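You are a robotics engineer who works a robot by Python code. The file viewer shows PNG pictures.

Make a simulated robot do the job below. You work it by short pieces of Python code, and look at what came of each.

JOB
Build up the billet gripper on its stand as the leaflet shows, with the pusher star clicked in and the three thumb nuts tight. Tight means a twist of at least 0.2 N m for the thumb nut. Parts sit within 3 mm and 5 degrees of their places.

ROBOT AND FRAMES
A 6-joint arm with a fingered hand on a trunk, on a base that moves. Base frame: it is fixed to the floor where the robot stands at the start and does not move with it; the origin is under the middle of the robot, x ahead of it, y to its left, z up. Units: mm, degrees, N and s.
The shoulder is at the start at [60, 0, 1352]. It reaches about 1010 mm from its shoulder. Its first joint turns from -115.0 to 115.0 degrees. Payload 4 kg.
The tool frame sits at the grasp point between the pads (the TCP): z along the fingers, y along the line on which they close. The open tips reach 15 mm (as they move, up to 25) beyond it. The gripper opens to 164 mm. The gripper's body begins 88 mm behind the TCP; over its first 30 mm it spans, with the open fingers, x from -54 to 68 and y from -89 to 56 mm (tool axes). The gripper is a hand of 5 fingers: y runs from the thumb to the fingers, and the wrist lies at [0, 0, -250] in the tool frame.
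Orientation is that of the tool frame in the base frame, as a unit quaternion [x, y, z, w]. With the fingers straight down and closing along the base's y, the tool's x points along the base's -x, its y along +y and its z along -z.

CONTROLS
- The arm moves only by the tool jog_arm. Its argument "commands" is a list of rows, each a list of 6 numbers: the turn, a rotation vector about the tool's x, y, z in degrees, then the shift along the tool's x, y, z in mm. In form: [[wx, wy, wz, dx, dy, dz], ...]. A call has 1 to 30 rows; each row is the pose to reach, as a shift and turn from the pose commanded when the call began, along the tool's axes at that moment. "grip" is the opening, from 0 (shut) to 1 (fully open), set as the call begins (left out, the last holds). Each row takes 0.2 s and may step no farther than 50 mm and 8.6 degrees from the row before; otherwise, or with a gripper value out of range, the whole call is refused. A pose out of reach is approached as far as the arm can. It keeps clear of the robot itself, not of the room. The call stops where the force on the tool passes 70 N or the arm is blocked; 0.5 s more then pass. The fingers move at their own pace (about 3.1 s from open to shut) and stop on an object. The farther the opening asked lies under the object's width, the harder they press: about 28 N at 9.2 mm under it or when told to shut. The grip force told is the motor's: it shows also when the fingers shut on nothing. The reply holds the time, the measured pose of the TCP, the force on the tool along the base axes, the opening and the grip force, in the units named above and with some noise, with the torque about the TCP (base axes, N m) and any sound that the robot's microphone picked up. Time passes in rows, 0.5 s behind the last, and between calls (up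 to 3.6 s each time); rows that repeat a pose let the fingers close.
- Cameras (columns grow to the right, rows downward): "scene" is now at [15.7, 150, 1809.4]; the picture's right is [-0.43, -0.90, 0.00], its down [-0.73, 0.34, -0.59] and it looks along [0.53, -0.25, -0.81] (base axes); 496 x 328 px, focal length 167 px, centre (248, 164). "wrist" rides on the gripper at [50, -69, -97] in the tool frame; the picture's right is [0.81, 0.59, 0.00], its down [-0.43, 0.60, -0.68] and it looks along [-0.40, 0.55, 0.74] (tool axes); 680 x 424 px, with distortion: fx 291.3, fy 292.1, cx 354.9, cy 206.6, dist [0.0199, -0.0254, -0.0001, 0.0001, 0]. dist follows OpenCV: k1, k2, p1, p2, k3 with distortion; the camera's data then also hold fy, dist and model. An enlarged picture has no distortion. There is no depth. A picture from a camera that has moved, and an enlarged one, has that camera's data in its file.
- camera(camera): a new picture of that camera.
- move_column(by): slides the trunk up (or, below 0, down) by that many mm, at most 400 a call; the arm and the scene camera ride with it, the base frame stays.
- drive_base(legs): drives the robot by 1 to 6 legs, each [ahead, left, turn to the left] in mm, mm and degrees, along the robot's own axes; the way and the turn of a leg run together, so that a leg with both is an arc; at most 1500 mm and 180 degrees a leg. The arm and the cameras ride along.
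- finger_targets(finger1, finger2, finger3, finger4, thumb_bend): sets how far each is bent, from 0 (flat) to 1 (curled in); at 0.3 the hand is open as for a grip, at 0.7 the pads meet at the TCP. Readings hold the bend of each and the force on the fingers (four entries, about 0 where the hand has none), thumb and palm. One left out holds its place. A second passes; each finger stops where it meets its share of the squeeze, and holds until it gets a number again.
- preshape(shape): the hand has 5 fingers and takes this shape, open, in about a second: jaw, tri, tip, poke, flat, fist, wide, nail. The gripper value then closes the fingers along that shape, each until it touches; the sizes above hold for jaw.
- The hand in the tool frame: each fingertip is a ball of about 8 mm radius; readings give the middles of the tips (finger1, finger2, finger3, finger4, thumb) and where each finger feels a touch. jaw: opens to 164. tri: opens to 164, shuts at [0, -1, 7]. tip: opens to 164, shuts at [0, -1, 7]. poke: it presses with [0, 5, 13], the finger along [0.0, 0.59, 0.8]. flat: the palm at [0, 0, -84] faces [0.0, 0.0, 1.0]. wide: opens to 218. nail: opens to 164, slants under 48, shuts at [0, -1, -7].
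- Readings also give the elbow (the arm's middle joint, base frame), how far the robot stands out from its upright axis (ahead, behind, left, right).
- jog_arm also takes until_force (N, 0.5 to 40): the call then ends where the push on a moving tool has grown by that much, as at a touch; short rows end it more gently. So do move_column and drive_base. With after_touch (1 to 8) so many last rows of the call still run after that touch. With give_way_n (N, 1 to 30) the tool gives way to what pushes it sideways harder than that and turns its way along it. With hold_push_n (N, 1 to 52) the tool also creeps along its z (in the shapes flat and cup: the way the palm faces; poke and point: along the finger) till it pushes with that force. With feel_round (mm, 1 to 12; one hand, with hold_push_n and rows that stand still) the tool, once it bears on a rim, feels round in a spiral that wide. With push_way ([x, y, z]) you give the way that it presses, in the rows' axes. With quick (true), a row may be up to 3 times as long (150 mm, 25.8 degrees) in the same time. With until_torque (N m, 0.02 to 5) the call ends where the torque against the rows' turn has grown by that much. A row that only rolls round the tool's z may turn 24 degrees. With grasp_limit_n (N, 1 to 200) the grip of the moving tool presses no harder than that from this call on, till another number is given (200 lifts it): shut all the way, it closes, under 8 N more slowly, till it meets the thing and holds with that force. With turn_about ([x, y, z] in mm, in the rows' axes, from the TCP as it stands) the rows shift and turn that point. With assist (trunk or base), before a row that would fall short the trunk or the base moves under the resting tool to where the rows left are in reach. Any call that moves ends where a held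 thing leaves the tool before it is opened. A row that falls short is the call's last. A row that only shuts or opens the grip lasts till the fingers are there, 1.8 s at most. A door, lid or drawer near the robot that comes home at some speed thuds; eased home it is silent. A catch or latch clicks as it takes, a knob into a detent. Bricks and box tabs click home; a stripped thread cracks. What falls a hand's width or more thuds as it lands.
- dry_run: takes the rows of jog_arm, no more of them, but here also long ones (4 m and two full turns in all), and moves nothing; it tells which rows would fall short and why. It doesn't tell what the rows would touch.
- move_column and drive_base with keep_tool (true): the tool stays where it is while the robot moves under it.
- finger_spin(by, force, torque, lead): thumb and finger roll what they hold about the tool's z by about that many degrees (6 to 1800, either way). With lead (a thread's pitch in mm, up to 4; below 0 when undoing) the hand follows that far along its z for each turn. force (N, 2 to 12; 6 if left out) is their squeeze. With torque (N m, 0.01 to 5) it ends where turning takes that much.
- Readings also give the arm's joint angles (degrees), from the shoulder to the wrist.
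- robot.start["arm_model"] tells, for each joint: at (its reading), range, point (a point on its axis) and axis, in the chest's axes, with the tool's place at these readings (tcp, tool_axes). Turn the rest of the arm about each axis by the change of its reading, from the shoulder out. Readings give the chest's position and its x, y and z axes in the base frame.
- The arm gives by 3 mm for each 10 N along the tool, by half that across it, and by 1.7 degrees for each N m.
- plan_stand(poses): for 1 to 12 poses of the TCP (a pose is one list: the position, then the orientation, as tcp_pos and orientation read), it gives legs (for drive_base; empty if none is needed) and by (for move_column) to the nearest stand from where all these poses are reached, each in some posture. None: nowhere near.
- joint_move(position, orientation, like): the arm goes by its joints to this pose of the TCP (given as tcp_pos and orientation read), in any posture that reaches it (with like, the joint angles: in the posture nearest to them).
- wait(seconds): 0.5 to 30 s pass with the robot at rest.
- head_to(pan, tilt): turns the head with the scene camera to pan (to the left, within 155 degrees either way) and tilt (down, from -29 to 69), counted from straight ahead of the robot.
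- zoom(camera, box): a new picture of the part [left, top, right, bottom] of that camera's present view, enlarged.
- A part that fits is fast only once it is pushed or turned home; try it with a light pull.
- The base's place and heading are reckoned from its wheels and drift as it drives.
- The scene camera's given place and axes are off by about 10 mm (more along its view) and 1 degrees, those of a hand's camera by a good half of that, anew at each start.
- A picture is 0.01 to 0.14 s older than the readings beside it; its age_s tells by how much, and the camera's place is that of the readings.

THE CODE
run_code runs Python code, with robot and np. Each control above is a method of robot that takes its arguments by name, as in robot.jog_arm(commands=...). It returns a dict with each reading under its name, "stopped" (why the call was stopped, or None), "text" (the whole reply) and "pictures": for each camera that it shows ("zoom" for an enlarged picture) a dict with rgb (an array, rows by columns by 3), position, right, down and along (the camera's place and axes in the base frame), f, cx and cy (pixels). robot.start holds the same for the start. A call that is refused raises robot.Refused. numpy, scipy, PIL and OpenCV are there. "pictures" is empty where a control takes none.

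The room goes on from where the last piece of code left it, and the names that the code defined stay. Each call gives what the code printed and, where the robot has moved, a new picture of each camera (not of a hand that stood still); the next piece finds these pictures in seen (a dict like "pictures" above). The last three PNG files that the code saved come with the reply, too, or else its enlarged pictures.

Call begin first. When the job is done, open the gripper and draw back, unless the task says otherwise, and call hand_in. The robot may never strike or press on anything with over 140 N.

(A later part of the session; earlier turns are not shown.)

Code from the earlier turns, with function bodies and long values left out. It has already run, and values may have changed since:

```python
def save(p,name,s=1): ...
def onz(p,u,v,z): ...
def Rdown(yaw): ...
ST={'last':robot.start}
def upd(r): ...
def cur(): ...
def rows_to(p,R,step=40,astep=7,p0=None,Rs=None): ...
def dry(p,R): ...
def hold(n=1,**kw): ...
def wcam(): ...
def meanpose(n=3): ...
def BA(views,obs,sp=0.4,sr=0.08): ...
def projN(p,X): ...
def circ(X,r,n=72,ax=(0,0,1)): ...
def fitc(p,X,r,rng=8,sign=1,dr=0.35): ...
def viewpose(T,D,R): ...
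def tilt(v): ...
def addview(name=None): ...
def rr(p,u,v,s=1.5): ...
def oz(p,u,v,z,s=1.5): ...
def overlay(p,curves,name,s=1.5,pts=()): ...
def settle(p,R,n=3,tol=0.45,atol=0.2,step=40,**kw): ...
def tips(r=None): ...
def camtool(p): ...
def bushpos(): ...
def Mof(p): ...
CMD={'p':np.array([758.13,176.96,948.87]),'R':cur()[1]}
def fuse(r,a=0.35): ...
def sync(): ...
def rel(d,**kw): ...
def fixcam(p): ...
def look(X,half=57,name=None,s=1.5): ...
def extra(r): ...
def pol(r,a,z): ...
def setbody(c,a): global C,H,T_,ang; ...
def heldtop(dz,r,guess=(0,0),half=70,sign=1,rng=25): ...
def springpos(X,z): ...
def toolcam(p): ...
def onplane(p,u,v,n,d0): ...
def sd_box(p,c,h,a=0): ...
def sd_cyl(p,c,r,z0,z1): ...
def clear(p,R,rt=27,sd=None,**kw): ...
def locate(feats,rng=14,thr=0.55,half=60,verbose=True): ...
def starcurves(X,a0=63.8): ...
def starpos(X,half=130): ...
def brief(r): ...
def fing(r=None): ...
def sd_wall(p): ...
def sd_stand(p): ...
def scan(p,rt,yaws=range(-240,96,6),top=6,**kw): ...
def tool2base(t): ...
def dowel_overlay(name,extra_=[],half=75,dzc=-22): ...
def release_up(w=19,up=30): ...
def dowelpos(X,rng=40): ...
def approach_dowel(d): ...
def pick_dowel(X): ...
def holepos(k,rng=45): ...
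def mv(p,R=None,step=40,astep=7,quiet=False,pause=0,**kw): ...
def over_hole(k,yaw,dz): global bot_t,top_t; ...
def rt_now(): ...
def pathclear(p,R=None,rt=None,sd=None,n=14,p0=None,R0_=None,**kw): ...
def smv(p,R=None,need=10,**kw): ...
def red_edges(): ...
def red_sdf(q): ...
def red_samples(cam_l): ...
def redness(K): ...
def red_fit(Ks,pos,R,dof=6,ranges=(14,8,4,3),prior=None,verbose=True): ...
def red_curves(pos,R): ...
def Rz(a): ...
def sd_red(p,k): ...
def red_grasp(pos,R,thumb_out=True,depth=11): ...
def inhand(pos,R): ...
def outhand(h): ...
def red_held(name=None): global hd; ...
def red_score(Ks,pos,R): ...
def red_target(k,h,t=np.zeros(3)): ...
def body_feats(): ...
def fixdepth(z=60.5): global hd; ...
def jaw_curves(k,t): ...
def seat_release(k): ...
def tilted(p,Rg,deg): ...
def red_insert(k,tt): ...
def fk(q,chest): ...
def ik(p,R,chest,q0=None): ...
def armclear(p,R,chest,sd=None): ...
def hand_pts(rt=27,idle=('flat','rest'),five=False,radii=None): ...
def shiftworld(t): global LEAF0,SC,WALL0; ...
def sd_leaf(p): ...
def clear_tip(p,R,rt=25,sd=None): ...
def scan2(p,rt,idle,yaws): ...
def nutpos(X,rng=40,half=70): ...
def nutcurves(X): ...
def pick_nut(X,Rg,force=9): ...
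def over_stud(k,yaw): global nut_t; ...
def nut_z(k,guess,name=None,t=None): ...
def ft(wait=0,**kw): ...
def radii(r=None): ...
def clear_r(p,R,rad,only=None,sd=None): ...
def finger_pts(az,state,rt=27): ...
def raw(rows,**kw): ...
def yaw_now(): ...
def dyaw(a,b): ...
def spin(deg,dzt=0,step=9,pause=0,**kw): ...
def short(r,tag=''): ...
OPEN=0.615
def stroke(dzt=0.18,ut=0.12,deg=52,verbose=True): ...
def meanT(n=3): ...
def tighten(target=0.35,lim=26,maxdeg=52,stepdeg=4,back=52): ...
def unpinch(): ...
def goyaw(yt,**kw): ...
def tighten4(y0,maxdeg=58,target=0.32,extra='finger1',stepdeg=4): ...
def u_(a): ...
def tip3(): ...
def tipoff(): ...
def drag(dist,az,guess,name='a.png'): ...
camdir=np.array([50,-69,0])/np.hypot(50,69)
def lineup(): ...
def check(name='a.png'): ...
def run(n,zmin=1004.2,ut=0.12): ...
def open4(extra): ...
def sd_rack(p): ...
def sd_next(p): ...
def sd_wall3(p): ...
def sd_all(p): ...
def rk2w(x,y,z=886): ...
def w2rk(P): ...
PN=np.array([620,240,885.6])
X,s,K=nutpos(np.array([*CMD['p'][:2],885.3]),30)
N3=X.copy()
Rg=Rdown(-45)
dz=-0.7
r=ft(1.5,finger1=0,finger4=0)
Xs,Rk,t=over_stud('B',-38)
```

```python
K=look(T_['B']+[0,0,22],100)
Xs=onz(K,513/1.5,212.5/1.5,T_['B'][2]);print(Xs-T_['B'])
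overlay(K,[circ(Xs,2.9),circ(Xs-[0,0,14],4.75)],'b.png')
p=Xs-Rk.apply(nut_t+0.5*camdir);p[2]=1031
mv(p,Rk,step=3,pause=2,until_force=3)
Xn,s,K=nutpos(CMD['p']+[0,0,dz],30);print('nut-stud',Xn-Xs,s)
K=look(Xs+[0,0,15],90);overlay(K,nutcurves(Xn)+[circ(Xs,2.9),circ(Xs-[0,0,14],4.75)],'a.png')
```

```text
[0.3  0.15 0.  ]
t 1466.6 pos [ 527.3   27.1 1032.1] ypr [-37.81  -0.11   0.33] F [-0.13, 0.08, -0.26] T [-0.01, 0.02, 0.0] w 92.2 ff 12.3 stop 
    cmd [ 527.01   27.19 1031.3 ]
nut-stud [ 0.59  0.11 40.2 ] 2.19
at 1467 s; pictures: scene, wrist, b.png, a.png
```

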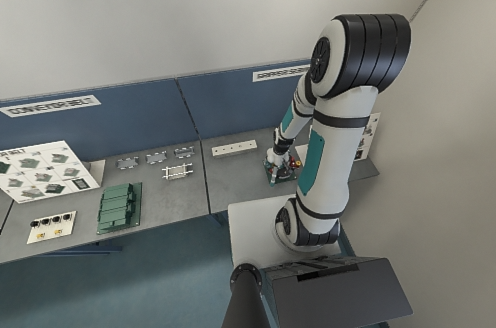

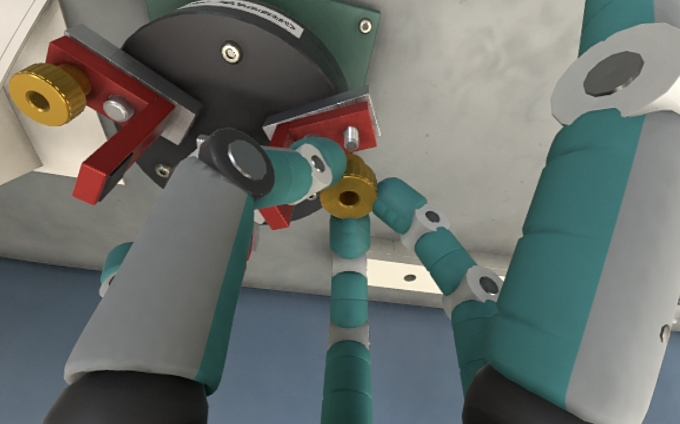

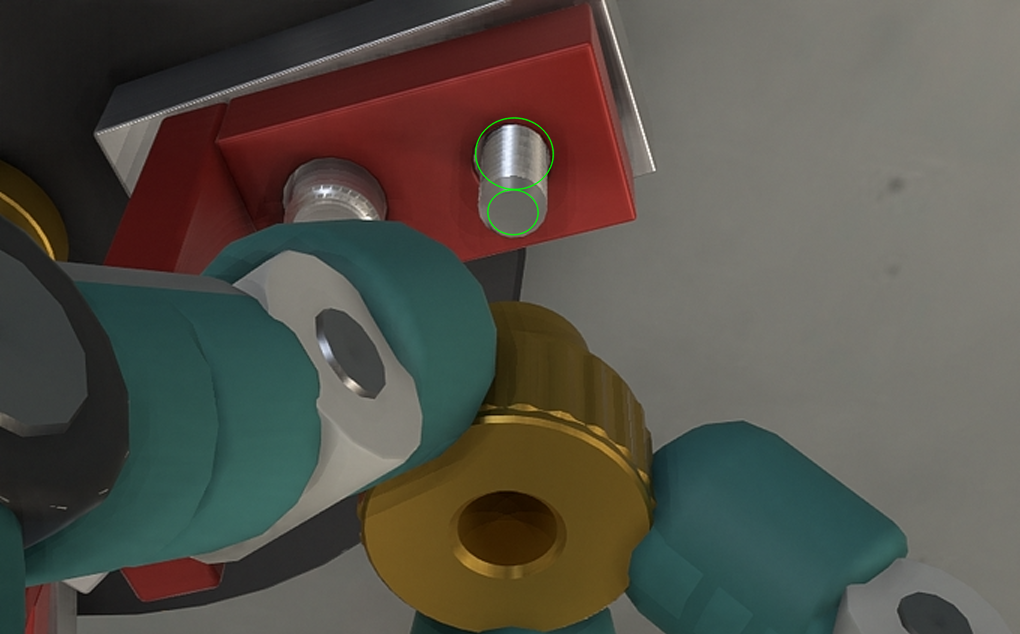

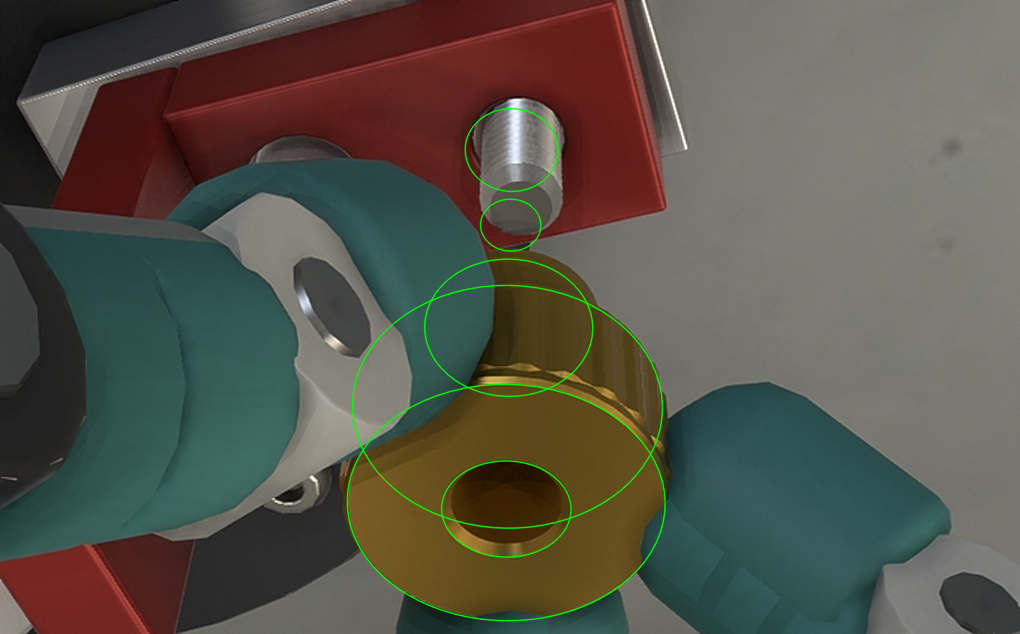

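```python
X2=onz(K,521/1.5,209/1.5,Xs[2]-0.7);d=X2-Xs;d[2]=0;print(d)
rel(d+[0,0,-2],step=1.2,pause=1,until_force=3)
K=look(Xs+d+[0,0,15],90);overlay(K,[circ(Xs+d,2.9),circ(Xs+d-[0,0,14],4.75)],'a.png')
Xs=Xs+d
rel([0,0,-9],step=1.5,pause=1,until_force=3)
K=look(Xs+[0,0,12],80);overlay(K,[circ(Xs,2.9),circ(Xs-[0,0,14],4.75)],'b.png')
```

```text
[-1.61  0.57  0.  ]
t 1467.6 pos [ 527.2   28.1 1028.1] ypr [-37.81  -0.     0.36] F [-0.3, 0.5, -1.1] T [0.01, -0.01, 0.01] w 92.2 ff 12.2 stop 
    cmd [ 525.78   27.83 1029.04]
t 1469.4 pos [ 525.9   27.9 1019.5] ypr [-37.81  -0.     0.36] F [0.2, -0.6, -0.7] T [0.0, 0.0, -0.02] w 92.2 ff 12.0 stop 
    cmd [ 525.81   27.85 1019.92]
at 1469 s; pictures: scene, wrist, a.png, b.png
```

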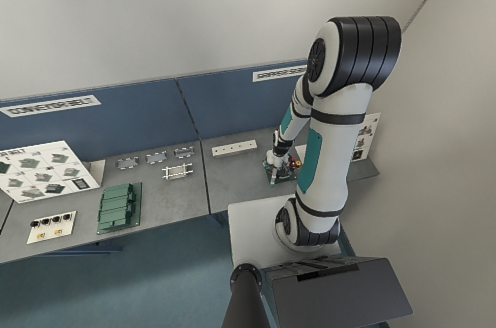

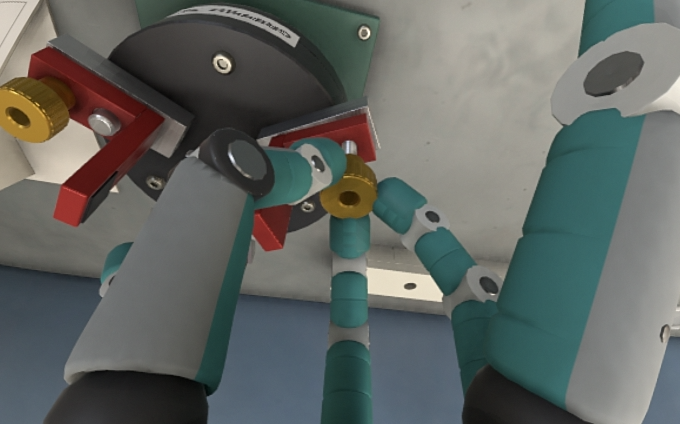

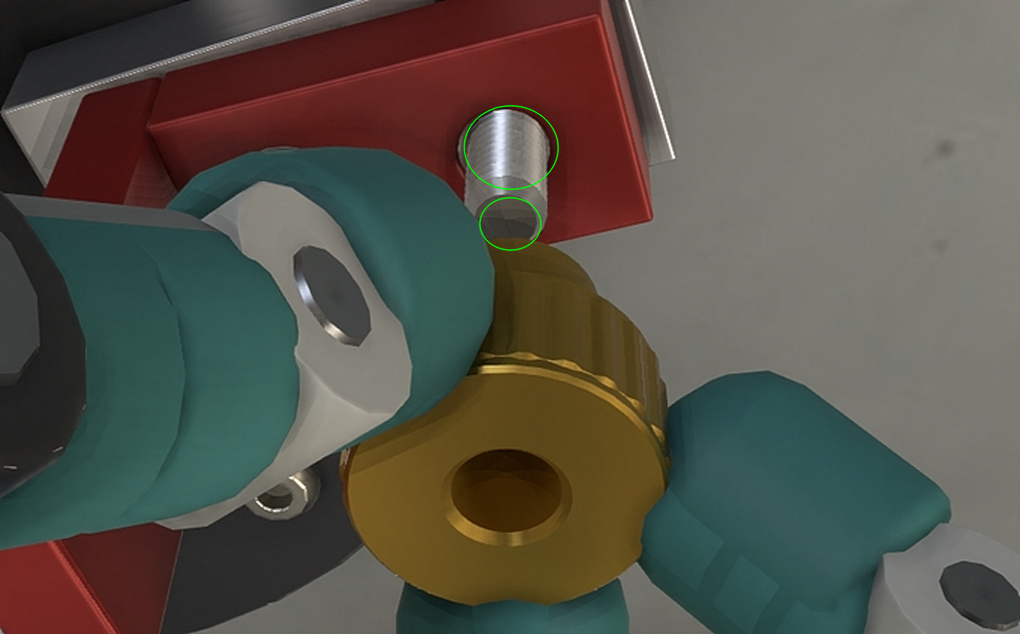

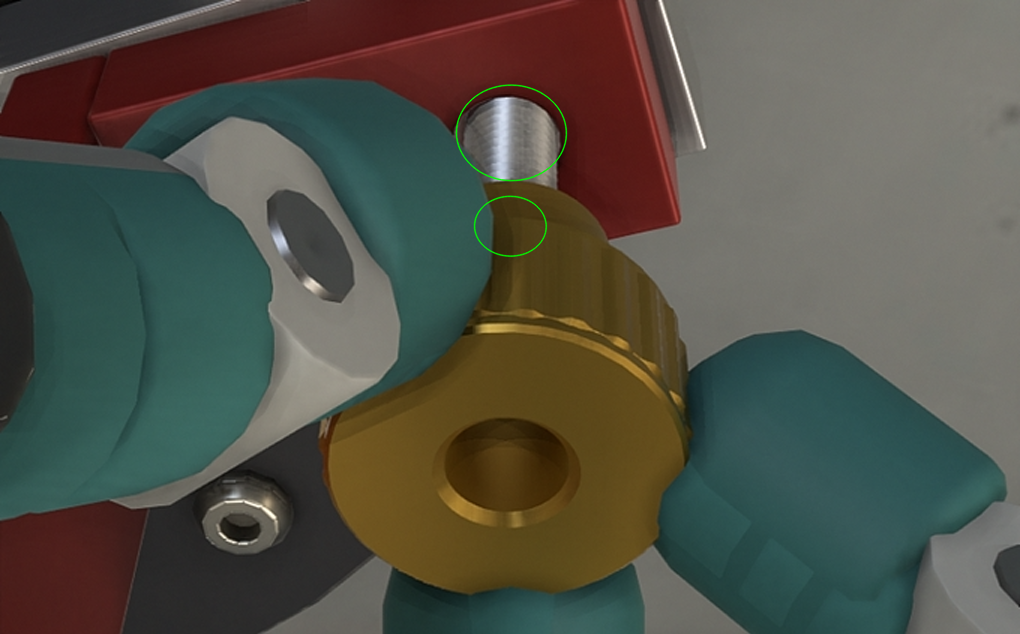

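```python
r=rel([0,0,1004.5-CMD['p'][2]],step=1,pause=1,until_force=3); fing()
if r['stopped'] and CMD['p'][2]>1006.5 and CMD['p'][2]<1012:
    r=rel([0,0,1004.5-CMD['p'][2]],step=0.5,pause=1,until_force=4); fing()
print(meanT(2)[:2])
K=look(Xs+[0,0,8],80,name='b.png')
```

```text
t 1472.7 pos [ 525.5   27.9 1007.1] ypr [-37.92  -0.     0.36] F [-0.4, 0.8, -2.8] T [0.02, -0.02, -0.02] w 92.2 ff 12.3 stop stopped in row 14: the force on the tool changed by as much as was ask
    cmd [ 525.81   27.85 1007.1 ]
   tips [[104.4, -33.6, -5.3], [10.8, 13.3, 5.7], [-11.2, 16.0, 5.7], [-106.2, -35.5, -6.0], [-0.8, -16.2, 6.0]] ff [0.0, 7.1, 6.6, 0.1, 10.5, 0.0] touch [None, [7.6, 10.2, 5.5], [-7.6, 11.7, 6.0], None, [-0.3, -10.8, 6.5]]
t 1474.3 pos [ 525.5   27.9 1006.7] ypr [-37.92   0.03   0.25] F [-0.9, 0.2, 1.7] T [-0.01, 0.03, -0.03] w 92.2 ff 13.2 stop stopped in row 5: the force on the tool changed by as much as was aske
    cmd [ 525.81   27.85 1006.37]
   tips [[104.4, -33.6, -5.3], [10.8, 13.3, 5.7], [-11.2, 16.0, 5.7], [-106.2, -35.5, -6.0], [-0.8, -16.2, 6.0]] ff [0.0, 7.4, 7.1, 0.1, 11.0, 0.0] touch [None, [6.9, 9.5, 5.5], [-7.0, 11.7, 5.8], None, [-0.5, -11.2, 6.3]]
(array([0.  , 0.01, 0.01]), array([-0.5,  0.5,  0.3]))
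at 1475 s; pictures: scene, wrist, b.png
```

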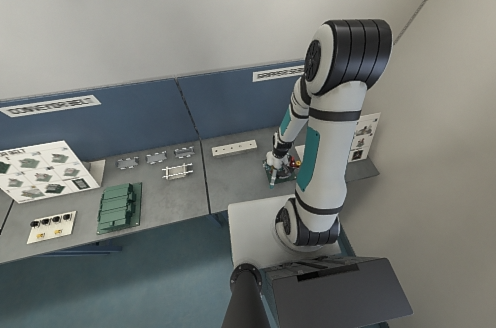

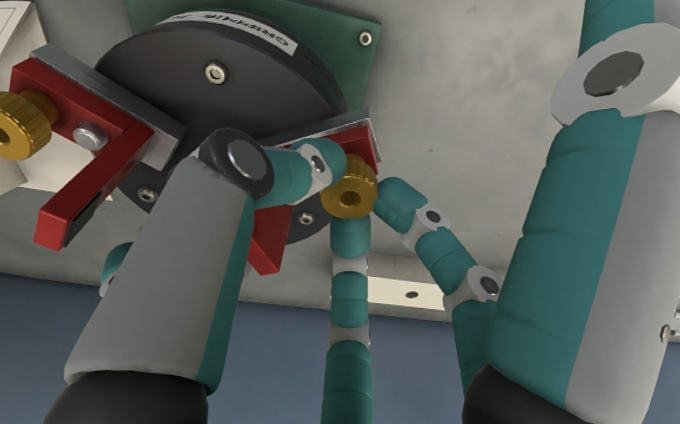

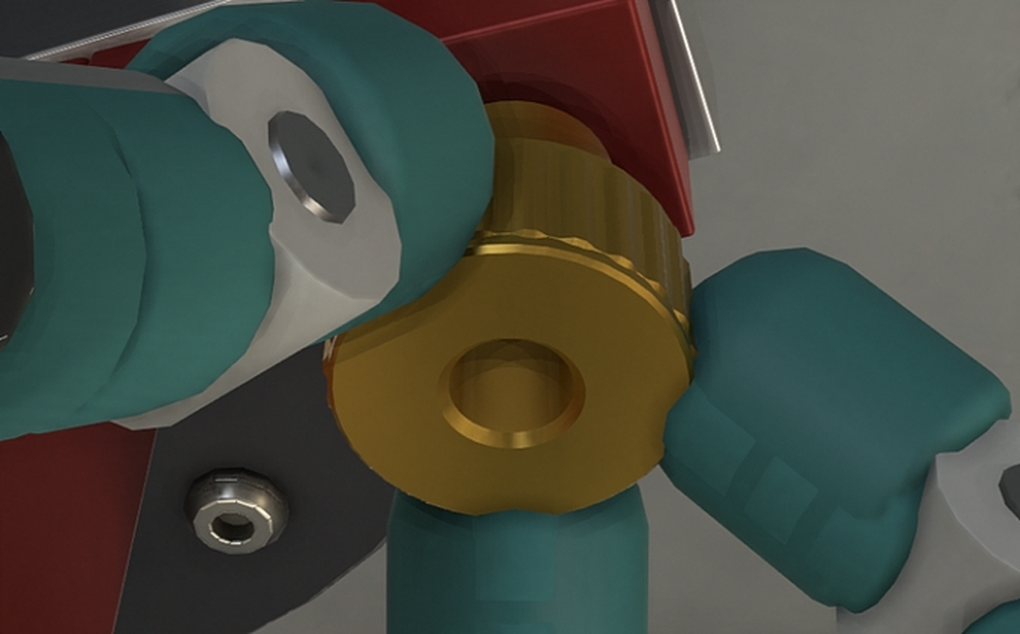

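```python
ft(0,finger2=OPEN,finger3=OPEN,thumb_bend=OPEN); r=hold(2); short(r,'open')
Xn,s,K=nutpos(np.array([*CMD['p'][:2],1006]),30);print(Xn,CMD['p'],s)
pB=np.array([(Xn[0]+CMD['p'][0])/2,(Xn[1]+CMD['p'][1])/2,0])
mv(CMD['p']+[0,0,75],step=6,until_force=4)
hold(1,grasp_limit_n=200)
ft(0,finger2=.54,finger3=.54,thumb_bend=.54,finger1=.45)
r=ft(2.5,finger4=1.0);print(r['bend'],radii(r))
r=ft(0.5,finger2=OPEN,finger3=OPEN,thumb_bend=OPEN);print(r['bend'],radii(r))
print([(y,clear_r([*pB[:2],1004],Rdown(y),[58.7,26.5,26.5,-1,26.5])) for y in range(-4,-74,-4)])
hold(1,grasp_limit_n=12)
mv([*pB[:2],1030],Rdown(-38),step=8,pause=1,until_force=3)
mv([*pB[:2],1007.8],Rdown(-38),step=3,pause=1,until_force=3)
Xn,s,K=nutpos(np.array([*pB[:2],1006]),30);print(Xn,CMD['p'],s);overlay(K,nutcurves(Xn),'a.png')
```

```text
open t 1476.8 yaw -37.8 F [0.2, 0.09, 0.08] T [0.0, -0.01, -0.02] ff [0.0, 0.1, 0.1, 0.0, 0.0] r [115.2, 26.4, 26.7, 117.8, 26.2]  []
[ 526.05   28.34 1006.  ] [ 525.81   27.85 1006.37] 2.28
t 1480.8 pos [ 526.5   27.2 1083.1] ypr [-37.92  -0.11   0.33] F [0.3, 0.2, -0.5] T [0.0, -0.03, -0.02] w 96.9 ff 0.0 stop 
    cmd [ 526.15   27.52 1082.23]
[0.45, 0.54, 0.54, 0.98, 0.54] [(59.2, 7.0), (41.1, 7.2), (40.6, 6.7), (21.1, -43.2), (40.9, 6.7)]
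[0.45, 0.61, 0.61, 1.0, 0.61] [(59.2, 7.0), (27.3, 7.1), (27.2, 6.8), (21.4, -47.9), (26.0, 6.6)]
[(-4, (3, 'th')), (-8, (5, 'th')), (-12, (7, 'f4')), (-16, (7, 'f4')), (-20, (6, 'f4')), (-24, (6, 'f4')), (-28, (6, 'f4')), (-32, (6, 'f4')), (-36, (6, 'f4')), (-40, (6, 'f4')), (-44, (6, 'f4')), (-48, (6, 'f4')), (-52, (6, 'f4')), (-56, (6, 'f4')), (-60, (7, 'f4')), (-64, (7, 'f4')), (-68, (6, 'f3')), (-72, (3, 'f3'))]
t 1490.6 pos [ 525.6   28.5 1030.6] ypr [-37.92  -0.03  -0.25] F [0.1, 0.2, -0.7] T [0.01, -0.01, 0.02] w 41.9 ff 0.1 stop 
    cmd [ 525.79   28.26 1030.25]
t 1492.5 pos [ 524.9   28.9 1007. ] ypr [-37.7   -0.03  -0.25] F [-0.1, -0.8, 0.4] T [0.04, 0.0, 0.04] w 41.9 ff 0.0 stop 
    cmd [ 525.63   28.33 1007.57]
[ 526.36   27.3  1006.  ] [ 525.63   28.33 1007.57] 2.13
at 1493 s; pictures: scene, wrist, a.png
```

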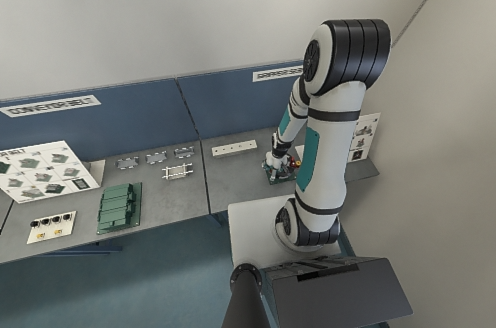

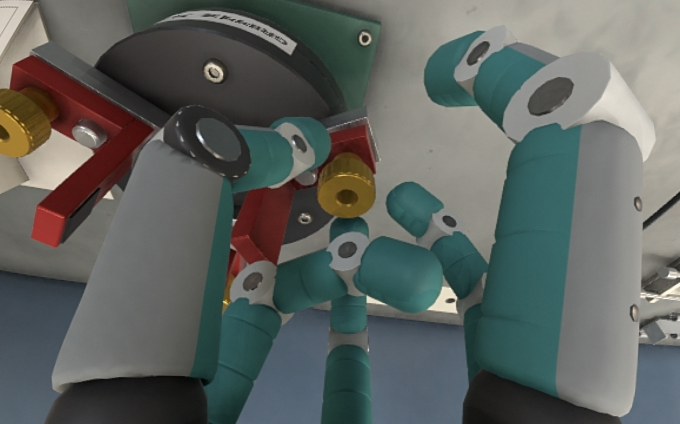

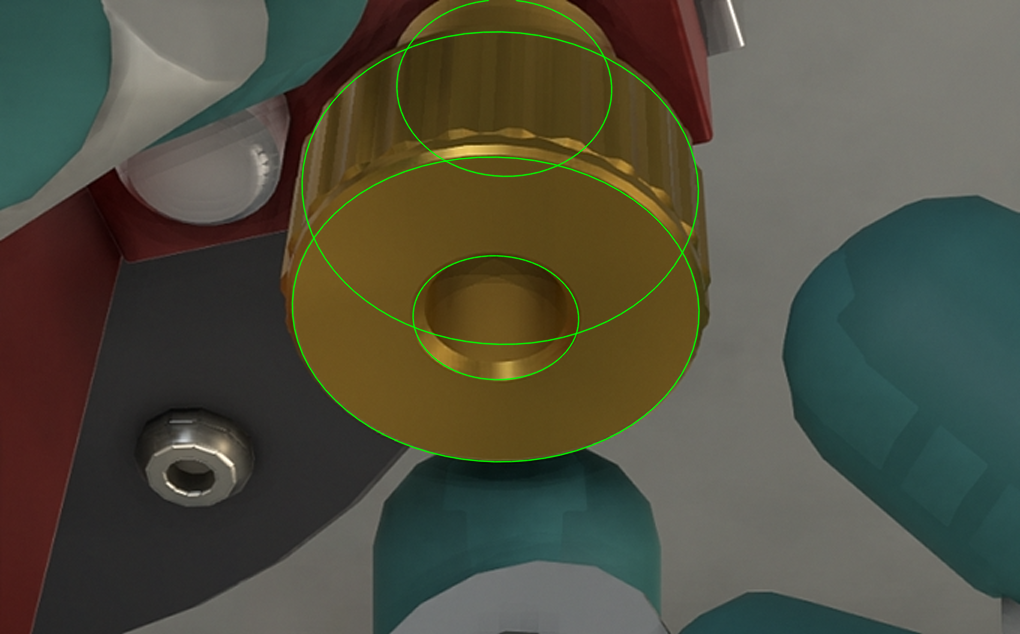

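```python
rel([0.5,-0.8,0],step=1,quiet=True)
Xs=np.array([526.2,27.5,990.4])
z0=nut_z('B',1006)
r=goyaw(-12,until_force=4);short(r)
r=goyaw(-64,until_force=4);short(r)
done=run(14)
print(done,CMD['p'],cur()[0])
goyaw(-38); z1=nut_z('B',1003.5,'b.png'); goyaw(-64);
```

```text
nut top z 1006.2 lateral [-0.11  0.41] 2.28
 t 1493.9 yaw -12.1 F [0.9, -0.2, -0.3] T [0.03, -0.01, -0.01] ff [0.1, 0.1, 0.1, 0.0, 0.0] r [59.2, 27.3, 27.2, 21.4, 26.0]  []
 t 1495.0 yaw -64.7 F [0.3, 0.7, 0.5] T [0.0, -0.01, 0.02] ff [0.0, 0.1, 0.0, 0.1, 0.1] r [59.2, 27.3, 27.2, 21.4, 26.0]  []
turn t 1499.9 yaw -64.3 F [-1.95, -3.27, 6.92] T [-0.02, 0.1, 0.05] ff [0.1, 3.2, 2.6, 0.0, 8.2] r [59.2, 21.1, 18.9, 21.4, 15.5]  []
turn t 1506.4 yaw -64.4 F [-1.89, 0.49, 4.71] T [0.0, 0.02, 0.03] ff [0.0, 3.3, 3.0, 0.0, 6.2] r [59.2, 20.3, 19.3, 21.4, 16.4]  []
turn t 1513.1 yaw -64.4 F [-2.04, -0.07, 5.0] T [-0.01, 0.04, 0.04] ff [0.0, 3.2, 2.8, 0.0, 7.1] r [59.2, 18.7, 19.9, 21.4, 16.3]  []
turn t 1519.6 yaw -64.3 F [-2.49, -1.73, 1.86] T [-0.05, 0.05, 0.03] ff [0.0, 2.1, 2.0, 0.0, 6.5] r [59.2, 18.9, 19.1, 21.4, 16.1]  []
turn t 1526.1 yaw -64.1 F [-1.95, 0.93, 5.11] T [0.03, 0.03, -0.01] ff [0.0, 4.2, 2.7, 0.0, 6.9] r [59.2, 19.3, 20.2, 21.4, 15.4]  []
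turn t 1533.2 yaw -64.2 F [-1.42, 0.49, 4.95] T [0.03, 0.01, 0.05] ff [0.0, 4.3, 1.9, 0.0, 6.2] r [59.2, 18.9, 20.2, 21.4, 15.1]  []
turn t 1539.7 yaw -64.3 F [-3.28, -1.59, 4.41] T [-0.02, 0.05, 0.03] ff [0.0, 2.5, 2.2, 0.0, 7.9] r [59.2, 19.4, 20.4, 21.4, 15.3]  []
turn t 1546.2 yaw -64.3 F [-2.35, -1.68, 5.48] T [-0.01, 0.01, 0.0] ff [0.1, 3.3, 2.3, 0.0, 7.4] r [59.2, 19.4, 20.2, 21.4, 15.7]  []
turn t 1552.7 yaw -64.3 F [-2.47, 0.38, 4.1] T [0.02, 0.04, 0.02] ff [0.0, 3.8, 2.3, 0.0, 7.0] r [59.2, 19.5, 20.4, 21.4, 15.7]  []
turn t 1559.1 yaw -64.4 F [-2.99, -1.68, 4.75] T [-0.01, 0.07, 0.0] ff [0.0, 3.2, 2.0, 0.0, 7.2] r [59.2, 20.0, 20.9, 21.4, 15.9]  []
turn t 1565.8 yaw -64.4 F [-2.3, 0.14, 3.51] T [-0.01, 0.03, 0.01] ff [0.1, 3.6, 1.8, 0.0, 6.4] r [59.2, 19.1, 19.6, 21.4, 15.5]  []
turn t 1572.4 yaw -64.3 F [-2.53, -1.84, 4.4] T [-0.04, 0.04, 0.0] ff [0.0, 3.0, 2.1, 0.1, 6.9] r [59.2, 19.0, 19.0, 21.4, 15.3]  []
turn t 1579.0 yaw -64.4 F [-2.28, -2.74, 4.47] T [0.0, 0.04, -0.01] ff [0.0, 2.7, 3.0, 0.1, 7.2] r [59.2, 20.0, 20.1, 21.4, 16.1]  []
turn t 1585.9 yaw -64.0 F [-2.16, -1.97, 2.55] T [-0.03, 0.02, -0.02] ff [0.1, 2.7, 2.1, 0.0, 6.8] r [59.2, 19.3, 20.4, 21.4, 15.8]  []
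False [ 526.37   27.72 1005.56] [ 525.8   27.8 1007. ]
nut top z 1003.5 lateral [-0.05  0.2 ] 2.27
at 1589 s; pictures: scene, wrist, b.png
```

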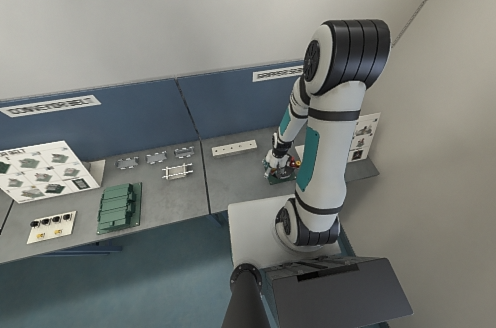

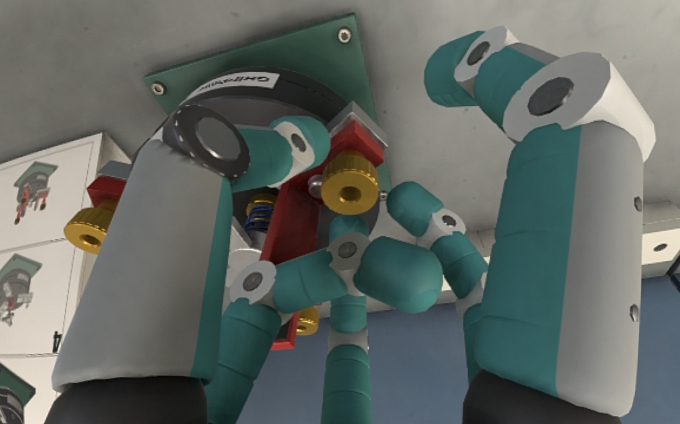

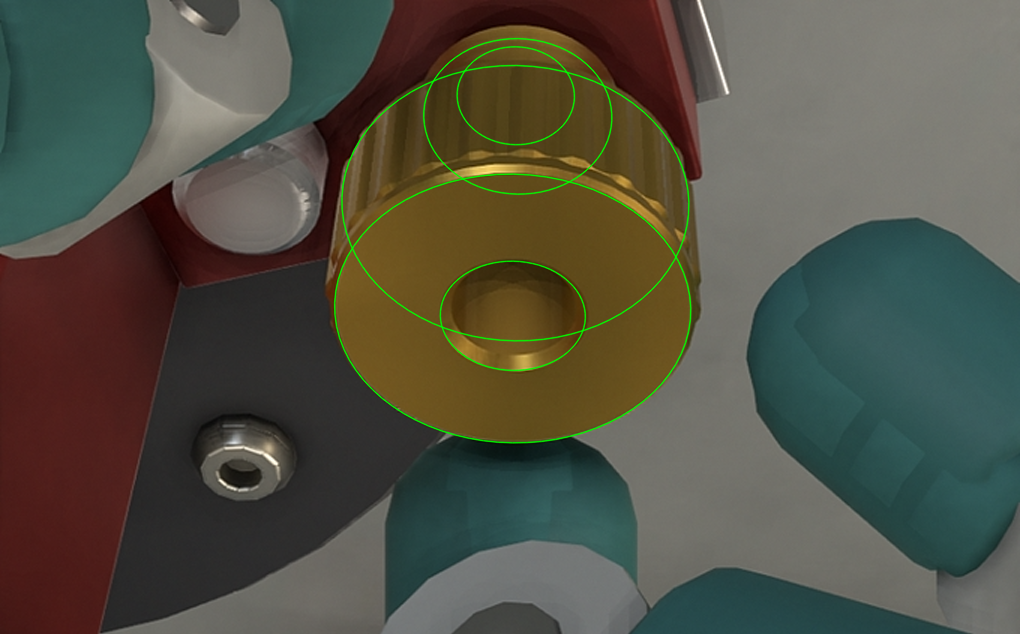

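```python
done=run(23,zmin=1003.9)
print(done,CMD['p'],cur()[0])
goyaw(-38); z1=nut_z('B',1000.5,'b.png');
```

```text
turn t 1594.0 yaw -64.1 F [-2.6, -2.55, 4.8] T [-0.06, 0.05, 0.04] ff [0.0, 2.9, 2.3, 0.1, 7.3] r [59.2, 19.6, 19.6, 21.4, 15.8]  []
turn t 1600.5 yaw -64.4 F [-2.9, -0.52, 3.41] T [0.0, 0.06, -0.01] ff [0.0, 3.2, 1.8, 0.0, 6.0] r [59.2, 19.1, 18.9, 21.4, 16.3]  []
turn t 1607.0 yaw -64.0 F [-2.02, -1.23, 5.03] T [-0.03, 0.03, 0.02] ff [0.0, 3.2, 2.2, 0.0, 7.1] r [59.2, 19.4, 19.3, 21.4, 15.4]  []
turn t 1613.5 yaw -64.4 F [-2.45, -2.72, 2.26] T [-0.06, 0.05, 0.06] ff [0.1, 2.5, 1.7, 0.0, 6.7] r [59.2, 18.9, 20.2, 21.4, 16.3]  []
turn t 1620.1 yaw -64.2 F [-2.24, -1.75, 4.26] T [0.0, 0.06, 0.06] ff [0.0, 3.3, 2.2, 0.1, 7.1] r [59.2, 19.0, 20.1, 21.4, 14.7]  []
turn t 1626.7 yaw -64.2 F [-1.99, -0.84, 1.97] T [-0.05, 0.08, 0.01] ff [0.1, 2.9, 1.6, 0.0, 6.0] r [59.2, 19.3, 20.7, 21.4, 15.4]  []
turn t 1633.4 yaw -64.4 F [-1.73, -1.98, 3.41] T [-0.03, 0.03, 0.01] ff [0.0, 2.4, 2.3, 0.0, 6.6] r [59.2, 19.1, 20.0, 21.4, 15.4]  []
turn t 1639.8 yaw -64.2 F [-2.54, -1.77, 4.8] T [-0.05, 0.02, -0.01] ff [0.1, 2.9, 2.5, 0.0, 7.2] r [59.2, 19.2, 19.9, 21.4, 14.3]  []
turn t 1646.4 yaw -64.3 F [-2.4, -1.93, 3.1] T [-0.05, 0.03, 0.05] ff [0.0, 2.9, 2.4, 0.1, 6.8] r [59.2, 19.1, 20.0, 21.4, 15.2]  []
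turn t 1653.4 yaw -64.3 F [-2.59, -2.1, 1.85] T [0.0, 0.08, 0.09] ff [0.1, 2.7, 2.2, 0.0, 6.5] r [59.2, 20.4, 18.9, 21.4, 17.0]  []
turn t 1659.9 yaw -64.2 F [-2.78, -1.56, 3.11] T [-0.04, 0.05, 0.02] ff [0.0, 2.8, 2.4, 0.0, 6.9] r [59.2, 19.1, 20.7, 21.4, 16.0]  []
turn t 1666.4 yaw -64.1 F [-2.53, -1.54, 2.42] T [-0.01, 0.08, 0.0] ff [0.1, 2.9, 2.1, 0.0, 6.7] r [59.2, 19.1, 20.4, 21.4, 16.1]  []
turn t 1673.1 yaw -64.3 F [-3.55, -1.55, 4.67] T [-0.01, 0.06, 0.06] ff [0.1, 2.7, 2.5, 0.1, 7.4] r [59.2, 18.6, 19.6, 21.4, 15.7]  []
turn t 1679.7 yaw -64.3 F [-2.32, -1.55, 4.56] T [0.0, 0.02, 0.02] ff [0.1, 2.7, 2.4, 0.1, 6.8] r [59.2, 19.4, 20.6, 21.4, 15.9]  []
turn t 1686.4 yaw -64.3 F [-2.2, 0.3, 4.99] T [0.01, 0.03, 0.06] ff [0.1, 3.2, 1.9, 0.1, 5.7] r [59.2, 19.0, 20.9, 21.4, 16.0]  []
turn t 1693.0 yaw -64.1 F [-3.95, 0.5, 4.47] T [-0.01, 0.04, 0.04] ff [0.1, 3.8, 1.7, 0.0, 6.8] r [59.2, 20.2, 20.3, 21.4, 13.7]  []
turn t 1699.5 yaw -64.3 F [-3.12, -1.19, 2.21] T [-0.03, 0.07, 0.03] ff [0.0, 2.0, 1.4, 0.0, 6.2] r [59.2, 20.0, 20.2, 21.4, 16.0]  []
turn t 1706.1 yaw -63.9 F [-2.11, -2.14, 2.09] T [0.0, 0.02, 0.03] ff [0.1, 3.5, 1.7, 0.0, 6.4] r [59.2, 19.1, 19.8, 21.4, 15.5]  []
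turn t 1712.6 yaw -46.2 F [-1.6, -3.4, -0.1] T [0.0, -0.01, 0.09] ff [0.0, 3.5, 2.1, 0.0, 6.8] r [59.2, 20.1, 19.1, 21.4, 15.8] stopped in row 6: the torque grew by the amount asked; the c []
True [ 526.37   27.72 1003.76] [ 526.3   26.8 1006.7]
nut top z 998.9 lateral [-0.16  0.65] 2.42
at 1715 s; pictures: scene, wrist, b.png
```

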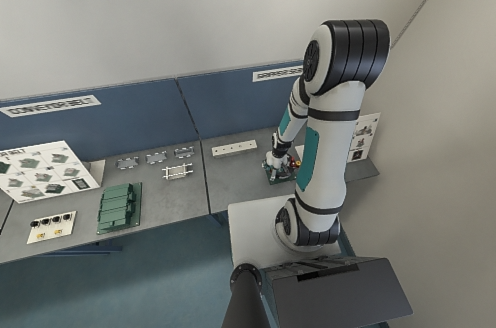

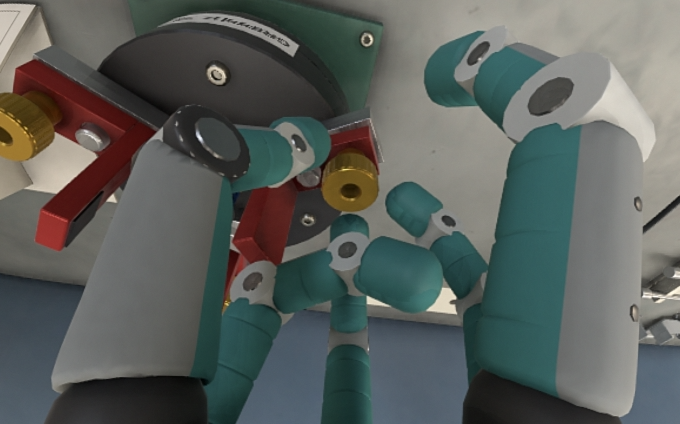

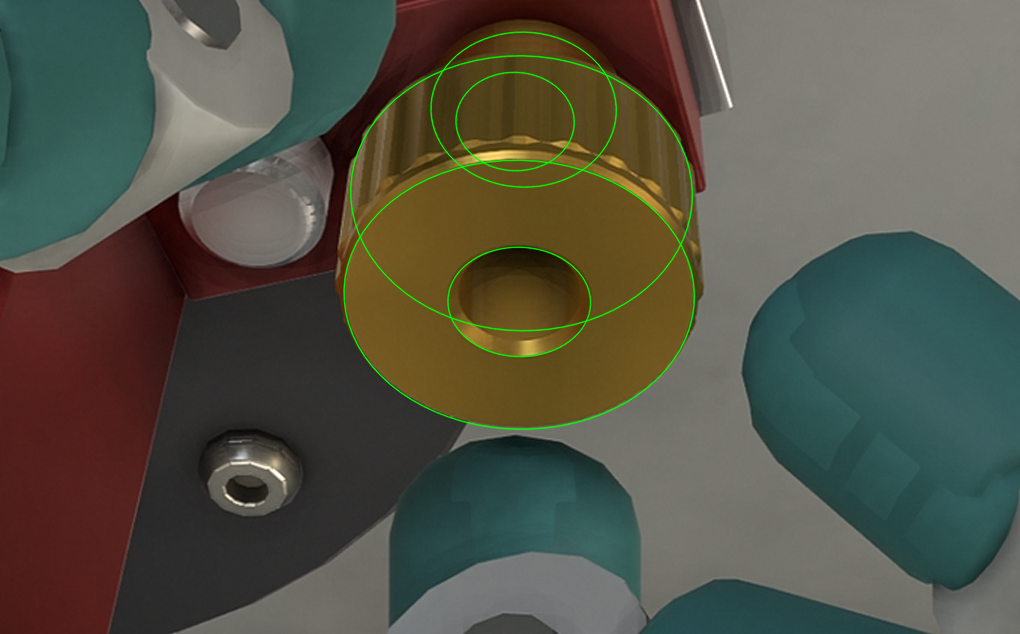

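```python
ps=[upd(robot.wait(seconds=.5))['tcp_pos'] for i in range(4)];print(ps)
rel([0,0,-1.2],step=1,pause=1,until_force=3)
tot=tighten4(-9,maxdeg=58,target=0.31,extra='finger1'); fing()
```

```text
[[526.2, 26.6, 1006.2], [526.1, 26.6, 1006.2], [526.1, 26.6, 1006.2], [526.1, 26.6, 1006.2]]
t 1717.7 pos [ 525.5   27.  1005.6] ypr [-38.43   0.37  -0.36] F [0.1, 0.4, -0.2] T [-0.02, 0.01, -0.02] w 41.9 ff 0.0 stop 
    cmd [ 526.19   27.57 1003.18]
free [ 0.   -0.01  0.  ] [-0.   0.1  0. ] [(26.1, 7.1), (27.3, 7.2), (26.5, 7.1), (21.4, -47.9), (25.3, 7.0)]
pinch t 1723.1 yaw -9.5 F [-3.34, -1.74, -0.3] T [-0.05, 0.02, 0.02] ff [6.3, 8.5, 10.6, 0.1, 17.4] r [15.7, 19.1, 19.1, 21.4, 15.9]  []
4 [-0.06, -0.03, 0.06] [-4.4, -3.4, -0.6] [6.1, 8.0, 10.0, 0.0, 16.3] None []
8 [-0.1, 0.01, 0.03] [-3.5, -3.2, -0.9] [6.2, 7.9, 10.1, 0.0, 16.0] None []
12 [-0.03, 0.04, 0.06] [-3.2, -0.6, 0.1] [6.2, 8.7, 11.1, 0.0, 15.2] None []
16 [-0.02, 0.02, 0.1] [-4.6, -0.4, 2.7] [6.8, 9.2, 12.1, 0.0, 14.8] None []
20 [-0.03, 0.01, 0.1] [-3.6, 0.8, 2.8] [6.9, 9.4, 12.1, 0.0, 14.8] None []
24 [0.0, -0.02, 0.12] [-2.8, 1.0, 3.0] [7.0, 9.3, 12.0, 0.0, 14.9] None []
28 [0.0, -0.02, 0.12] [-3.9, -1.6, 2.7] [7.1, 8.5, 12.0, 0.1, 15.8] None []
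32 [0.0, 0.02, 0.16] [-4.2, -1.3, 2.6] [7.4, 8.4, 11.8, 0.0, 15.8] None []
36 [-0.04, 0.04, 0.17] [-5.7, -1.8, 0.7] [7.4, 8.4, 11.0, 0.0, 16.3] None []
40 [-0.03, 0.04, 0.16] [-4.0, -2.0, 0.1] [7.2, 8.1, 11.5, 0.1, 15.7] None []
44 [-0.03, -0.01, 0.17] [-3.1, 1.1, 2.5] [7.6, 8.9, 12.1, 0.0, 15.7] None []
48 [-0.06, 0.06, 0.2] [-4.8, -0.1, -0.8] [8.0, 9.0, 11.6, 0.0, 16.3] None []
52 [0.04, 0.02, 0.22] [-3.3, 1.7, -0.1] [7.9, 9.1, 12.1, 0.1, 15.5] None []
56 [-0.03, 0.07, 0.25] [-3.9, 1.1, -0.9] [7.9, 9.1, 12.3, 0.1, 16.0] None []
58 [-0.05, 0.06, 0.21] [-4.3, 2.0, 0.1] [8.6, 9.5, 12.1, 0.0, 16.5] None []
held [-0.02  0.03  0.2 ] [-4.4  2.1  0.2] net 0.2
 t 1736.7 yaw -67.0 F [-4.25, 1.92, 0.14] T [-0.05, 0.03, 0.2] ff [8.6, 9.4, 12.1, 0.0, 16.5] r [14.5, 18.5, 21.2, 21.4, 14.3]  []
[[12.2, -7.8, 2.8], [13.4, 12.7, 5.8], [-5.0, 20.6, 5.8], [20.2, 7.0, -47.9], [-0.5, -14.3, 8.5]]
   tips [[12.2, -7.8, 2.8], [13.4, 12.7, 5.8], [-5.0, 20.6, 5.8], [20.2, 7.0, -47.9], [-0.5, -14.3, 8.5]] ff [8.6, 9.4, 12.1, 0.0, 16.5, 0.1] touch [[9.2, -5.0, 4.4], [10.4, 8.7, 5.2], [-4.7, 15.8, 6.6], None, [1.5, -8.5, 7.0]]
at 1737 s; pictures: scene, wrist
```

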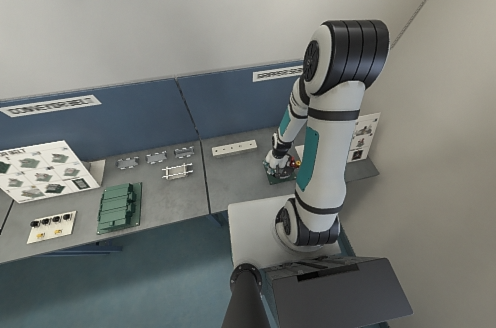

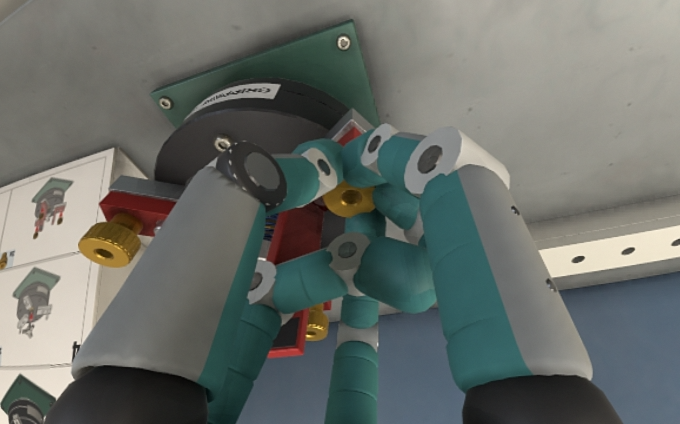

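```python
open4('finger1')
tot=tighten4(-9,maxdeg=58,target=0.31,extra='finger1'); fing()
```

```text
open t 1738.7 yaw -67.3 F [-0.12, -0.15, 0.24] T [-0.01, 0.04, -0.02] ff [0.0, 0.1, 0.0, 0.0, 0.1] r [25.2, 27.0, 27.3, 21.4, 27.3]  []
free [-0.01  0.02  0.01] [-0.2  0.1  0.1] [(25.2, 7.0), (27.0, 5.9), (27.3, 7.1), (21.4, -47.9), (27.3, 7.4)]
pinch t 1744.3 yaw -9.5 F [-1.86, -2.86, -0.01] T [-0.09, -0.02, 0.01] ff [6.0, 8.9, 10.0, 0.0, 16.7] r [17.3, 17.8, 20.0, 21.4, 15.7]  []
4 [-0.09, -0.04, 0.06] [-2.0, -1.9, -0.6] [6.8, 9.5, 9.6, 0.0, 16.3] None []
8 [-0.11, 0.01, 0.12] [-1.9, -4.1, -0.7] [7.8, 9.3, 8.8, 0.0, 17.0] None []
12 [-0.14, 0.0, 0.15] [-2.3, -6.3, 0.1] [8.1, 9.2, 8.5, 0.0, 17.7] None []
16 [-0.14, 0.0, 0.18] [-2.6, -5.5, 0.0] [7.9, 9.5, 8.5, 0.1, 18.3] None []
20 [-0.11, 0.02, 0.18] [-2.2, -3.8, 0.6] [7.7, 9.9, 8.8, 0.1, 18.6] None []
24 [-0.14, -0.02, 0.23] [-2.1, -5.2, -0.5] [7.7, 10.1, 8.8, 0.0, 19.5] None []
28 [-0.13, 0.03, 0.23] [-3.1, -4.8, 2.5] [7.1, 10.3, 9.8, 0.0, 19.3] None []
32 [-0.09, -0.02, 0.07] [-5.8, -0.7, 1.0] [5.4, 6.9, 11.5, 0.0, 13.3] None []
36 [-0.04, 0.04, 0.11] [-7.2, 0.6, 0.0] [5.9, 8.0, 11.5, 0.1, 13.3] None []
40 [-0.06, -0.01, 0.12] [-6.4, 2.4, -0.6] [6.4, 8.3, 11.6, 0.1, 12.7] None []
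44 [-0.05, 0.02, 0.14] [-5.4, -0.1, 0.2] [5.6, 7.4, 11.7, 0.0, 13.1] None []
48 [-0.04, 0.02, 0.19] [-6.6, -0.9, 0.2] [5.9, 7.3, 11.0, 0.0, 13.9] None []
52 [-0.08, 0.03, 0.19] [-7.1, 1.5, 0.0] [6.9, 8.0, 11.5, 0.0, 14.2] None []
56 [-0.03, 0.05, 0.2] [-6.3, 1.6, 0.2] [7.8, 8.3, 12.0, 0.1, 15.0] None []
58 [-0.04, 0.06, 0.24] [-7.2, 2.5, -0.4] [8.5, 8.8, 12.2, 0.0, 15.3] None []
held [-0.04  0.04  0.24] [-7.9  2.4  0.4] net 0.235
 t 1757.5 yaw -66.7 F [-7.63, 2.37, 0.49] T [-0.04, 0.05, 0.25] ff [8.4, 8.8, 12.2, 0.0, 15.3] r [12.7, 15.8, 21.5, 21.4, 12.6]  []
[[10.1, -7.7, 1.9], [14.4, 6.5, 2.4], [-2.9, 21.3, 4.7], [20.2, 7.0, -47.9], [0.0, -12.6, 7.0]]
   tips [[10.1, -7.7, 1.9], [14.4, 6.5, 2.4], [-2.9, 21.3, 4.7], [20.2, 7.0, -47.9], [0.0, -12.6, 7.0]] ff [8.4, 8.8, 12.2, 0.0, 15.3, 0.0] touch [[6.1, -5.0, 4.9], [9.9, 8.3, 3.5], [-3.5, 16.1, 5.0], None, [1.0, -8.1, 8.3]]
at 1758 s; pictures: scene, wrist
```

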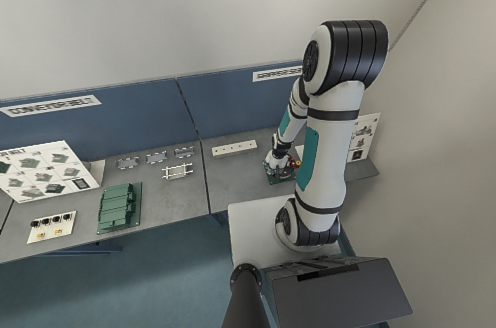

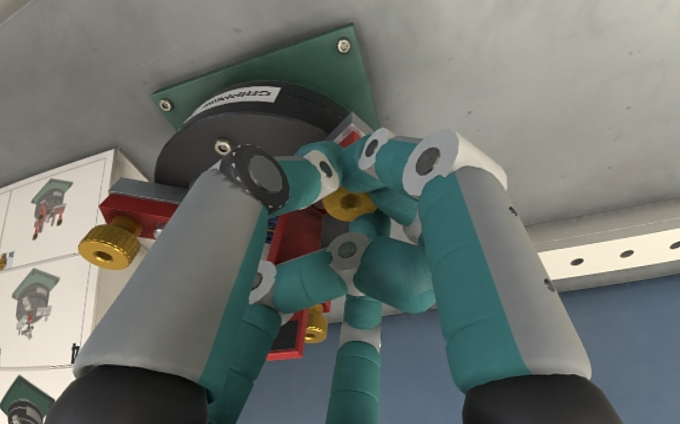

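```python
open4('finger1')
goyaw(-38)
r=rel([0,0,-2.5],step=0.7,pause=1,until_force=2.5);print(r['finger forces'])
tot=tighten4(-9,maxdeg=58,target=0.31,extra='finger1'); fing()
```

```text
open t 1759.5 yaw -67.4 F [0.04, 0.17, 0.09] T [-0.01, 0.03, -0.01] ff [0.0, 0.0, 0.0, 0.1, 0.0] r [27.4, 26.8, 27.0, 21.4, 26.7]  []
t 1761.5 pos [ 526.1   27.5 1002.3] ypr [-38.43   0.22  -0.29] F [-0.5, 0.1, 0.2] T [-0.02, 0.02, 0.0] w 16.6 ff 0.1 stop 
    cmd [ 526.17   27.56 1001.02]
[0.0, 0.0, 0.0, 0.1, 0.1, 0.1]
free [0.   0.   0.01] [-0.2 -0.2 -0.1] [(27.4, 5.3), (26.8, 7.3), (27.0, 7.1), (21.4, -47.9), (26.7, 7.3)]
pinch t 1766.6 yaw -9.5 F [-2.58, -3.27, 0.39] T [-0.1, -0.03, 0.0] ff [6.5, 9.0, 10.1, 0.0, 16.9] r [16.7, 18.1, 20.5, 21.4, 14.0]  []
4 [-0.13, -0.02, 0.05] [-2.0, -2.8, 0.6] [7.1, 9.4, 9.9, 0.0, 15.9] None []
8 [-0.11, 0.0, 0.14] [-2.0, -3.3, 0.8] [7.8, 9.7, 9.4, 0.1, 16.9] None []
12 [-0.11, -0.03, 0.14] [-3.2, -5.1, 1.2] [8.1, 9.8, 9.0, 0.1, 17.3] None []
16 [-0.1, 0.0, 0.14] [-2.3, -5.6, 1.7] [8.1, 9.7, 9.3, 0.1, 17.9] None []
20 [-0.1, -0.01, 0.19] [-2.8, -5.0, 0.9] [8.3, 9.6, 9.0, 0.0, 18.9] None []
24 [-0.13, 0.02, 0.25] [-2.8, -5.5, -0.1] [8.2, 10.2, 9.3, 0.0, 19.2] None []
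28 [-0.06, -0.01, 0.24] [-2.8, -6.0, -0.8] [8.2, 10.2, 9.2, 0.0, 19.5] None []
32 [-0.07, -0.01, 0.22] [-3.9, -5.5, 0.4] [7.8, 10.1, 9.3, 0.0, 19.3] None []
36 [-0.14, 0.02, 0.13] [-5.1, -4.3, -0.3] [6.1, 7.7, 11.4, 0.0, 15.4] None []
40 [-0.04, 0.08, 0.06] [-7.4, 0.8, -0.2] [5.7, 7.5, 11.4, 0.0, 14.0] None []
44 [-0.05, 0.05, 0.1] [-6.2, 0.2, -0.5] [5.9, 7.4, 10.9, 0.0, 13.8] None []
48 [-0.12, 0.04, 0.15] [-6.8, -0.1, 0.3] [5.8, 7.4, 11.2, 0.1, 13.4] None []
52 [-0.04, 0.03, 0.19] [-6.6, 0.4, -0.1] [6.0, 7.5, 11.3, 0.1, 13.8] None []
56 [-0.06, 0.07, 0.2] [-8.0, 2.1, 0.6] [6.7, 8.1, 10.9, 0.0, 13.7] None []
58 [-0.05, 0.07, 0.2] [-8.4, 1.4, 0.1] [6.7, 8.2, 11.2, 0.0, 15.2] None []
held [-0.06  0.05  0.2 ] [-8.5  0.6 -0.2] net 0.195
 t 1779.3 yaw -66.7 F [-8.65, 0.46, -0.17] T [-0.05, 0.02, 0.24] ff [6.7, 8.1, 11.0, 0.0, 15.1] r [12.7, 17.6, 20.8, 21.4, 13.0]  []
[[9.9, -8.0, 2.2], [14.9, 9.3, 4.3], [-3.8, 20.4, 5.5], [20.2, 7.0, -47.9], [-0.5, -13.0, 7.0]]
   tips [[9.9, -8.0, 2.2], [14.9, 9.3, 4.3], [-3.8, 20.4, 5.5], [20.2, 7.0, -47.9], [-0.5, -13.0, 7.0]] ff [6.7, 8.1, 11.0, 0.0, 15.1, 0.1] touch [[5.7, -5.9, 4.1], [10.2, 8.3, 4.2], [-4.3, 15.7, 5.0], None, [0.0, -8.1, 7.8]]
at 1779 s; pictures: scene, wrist
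```

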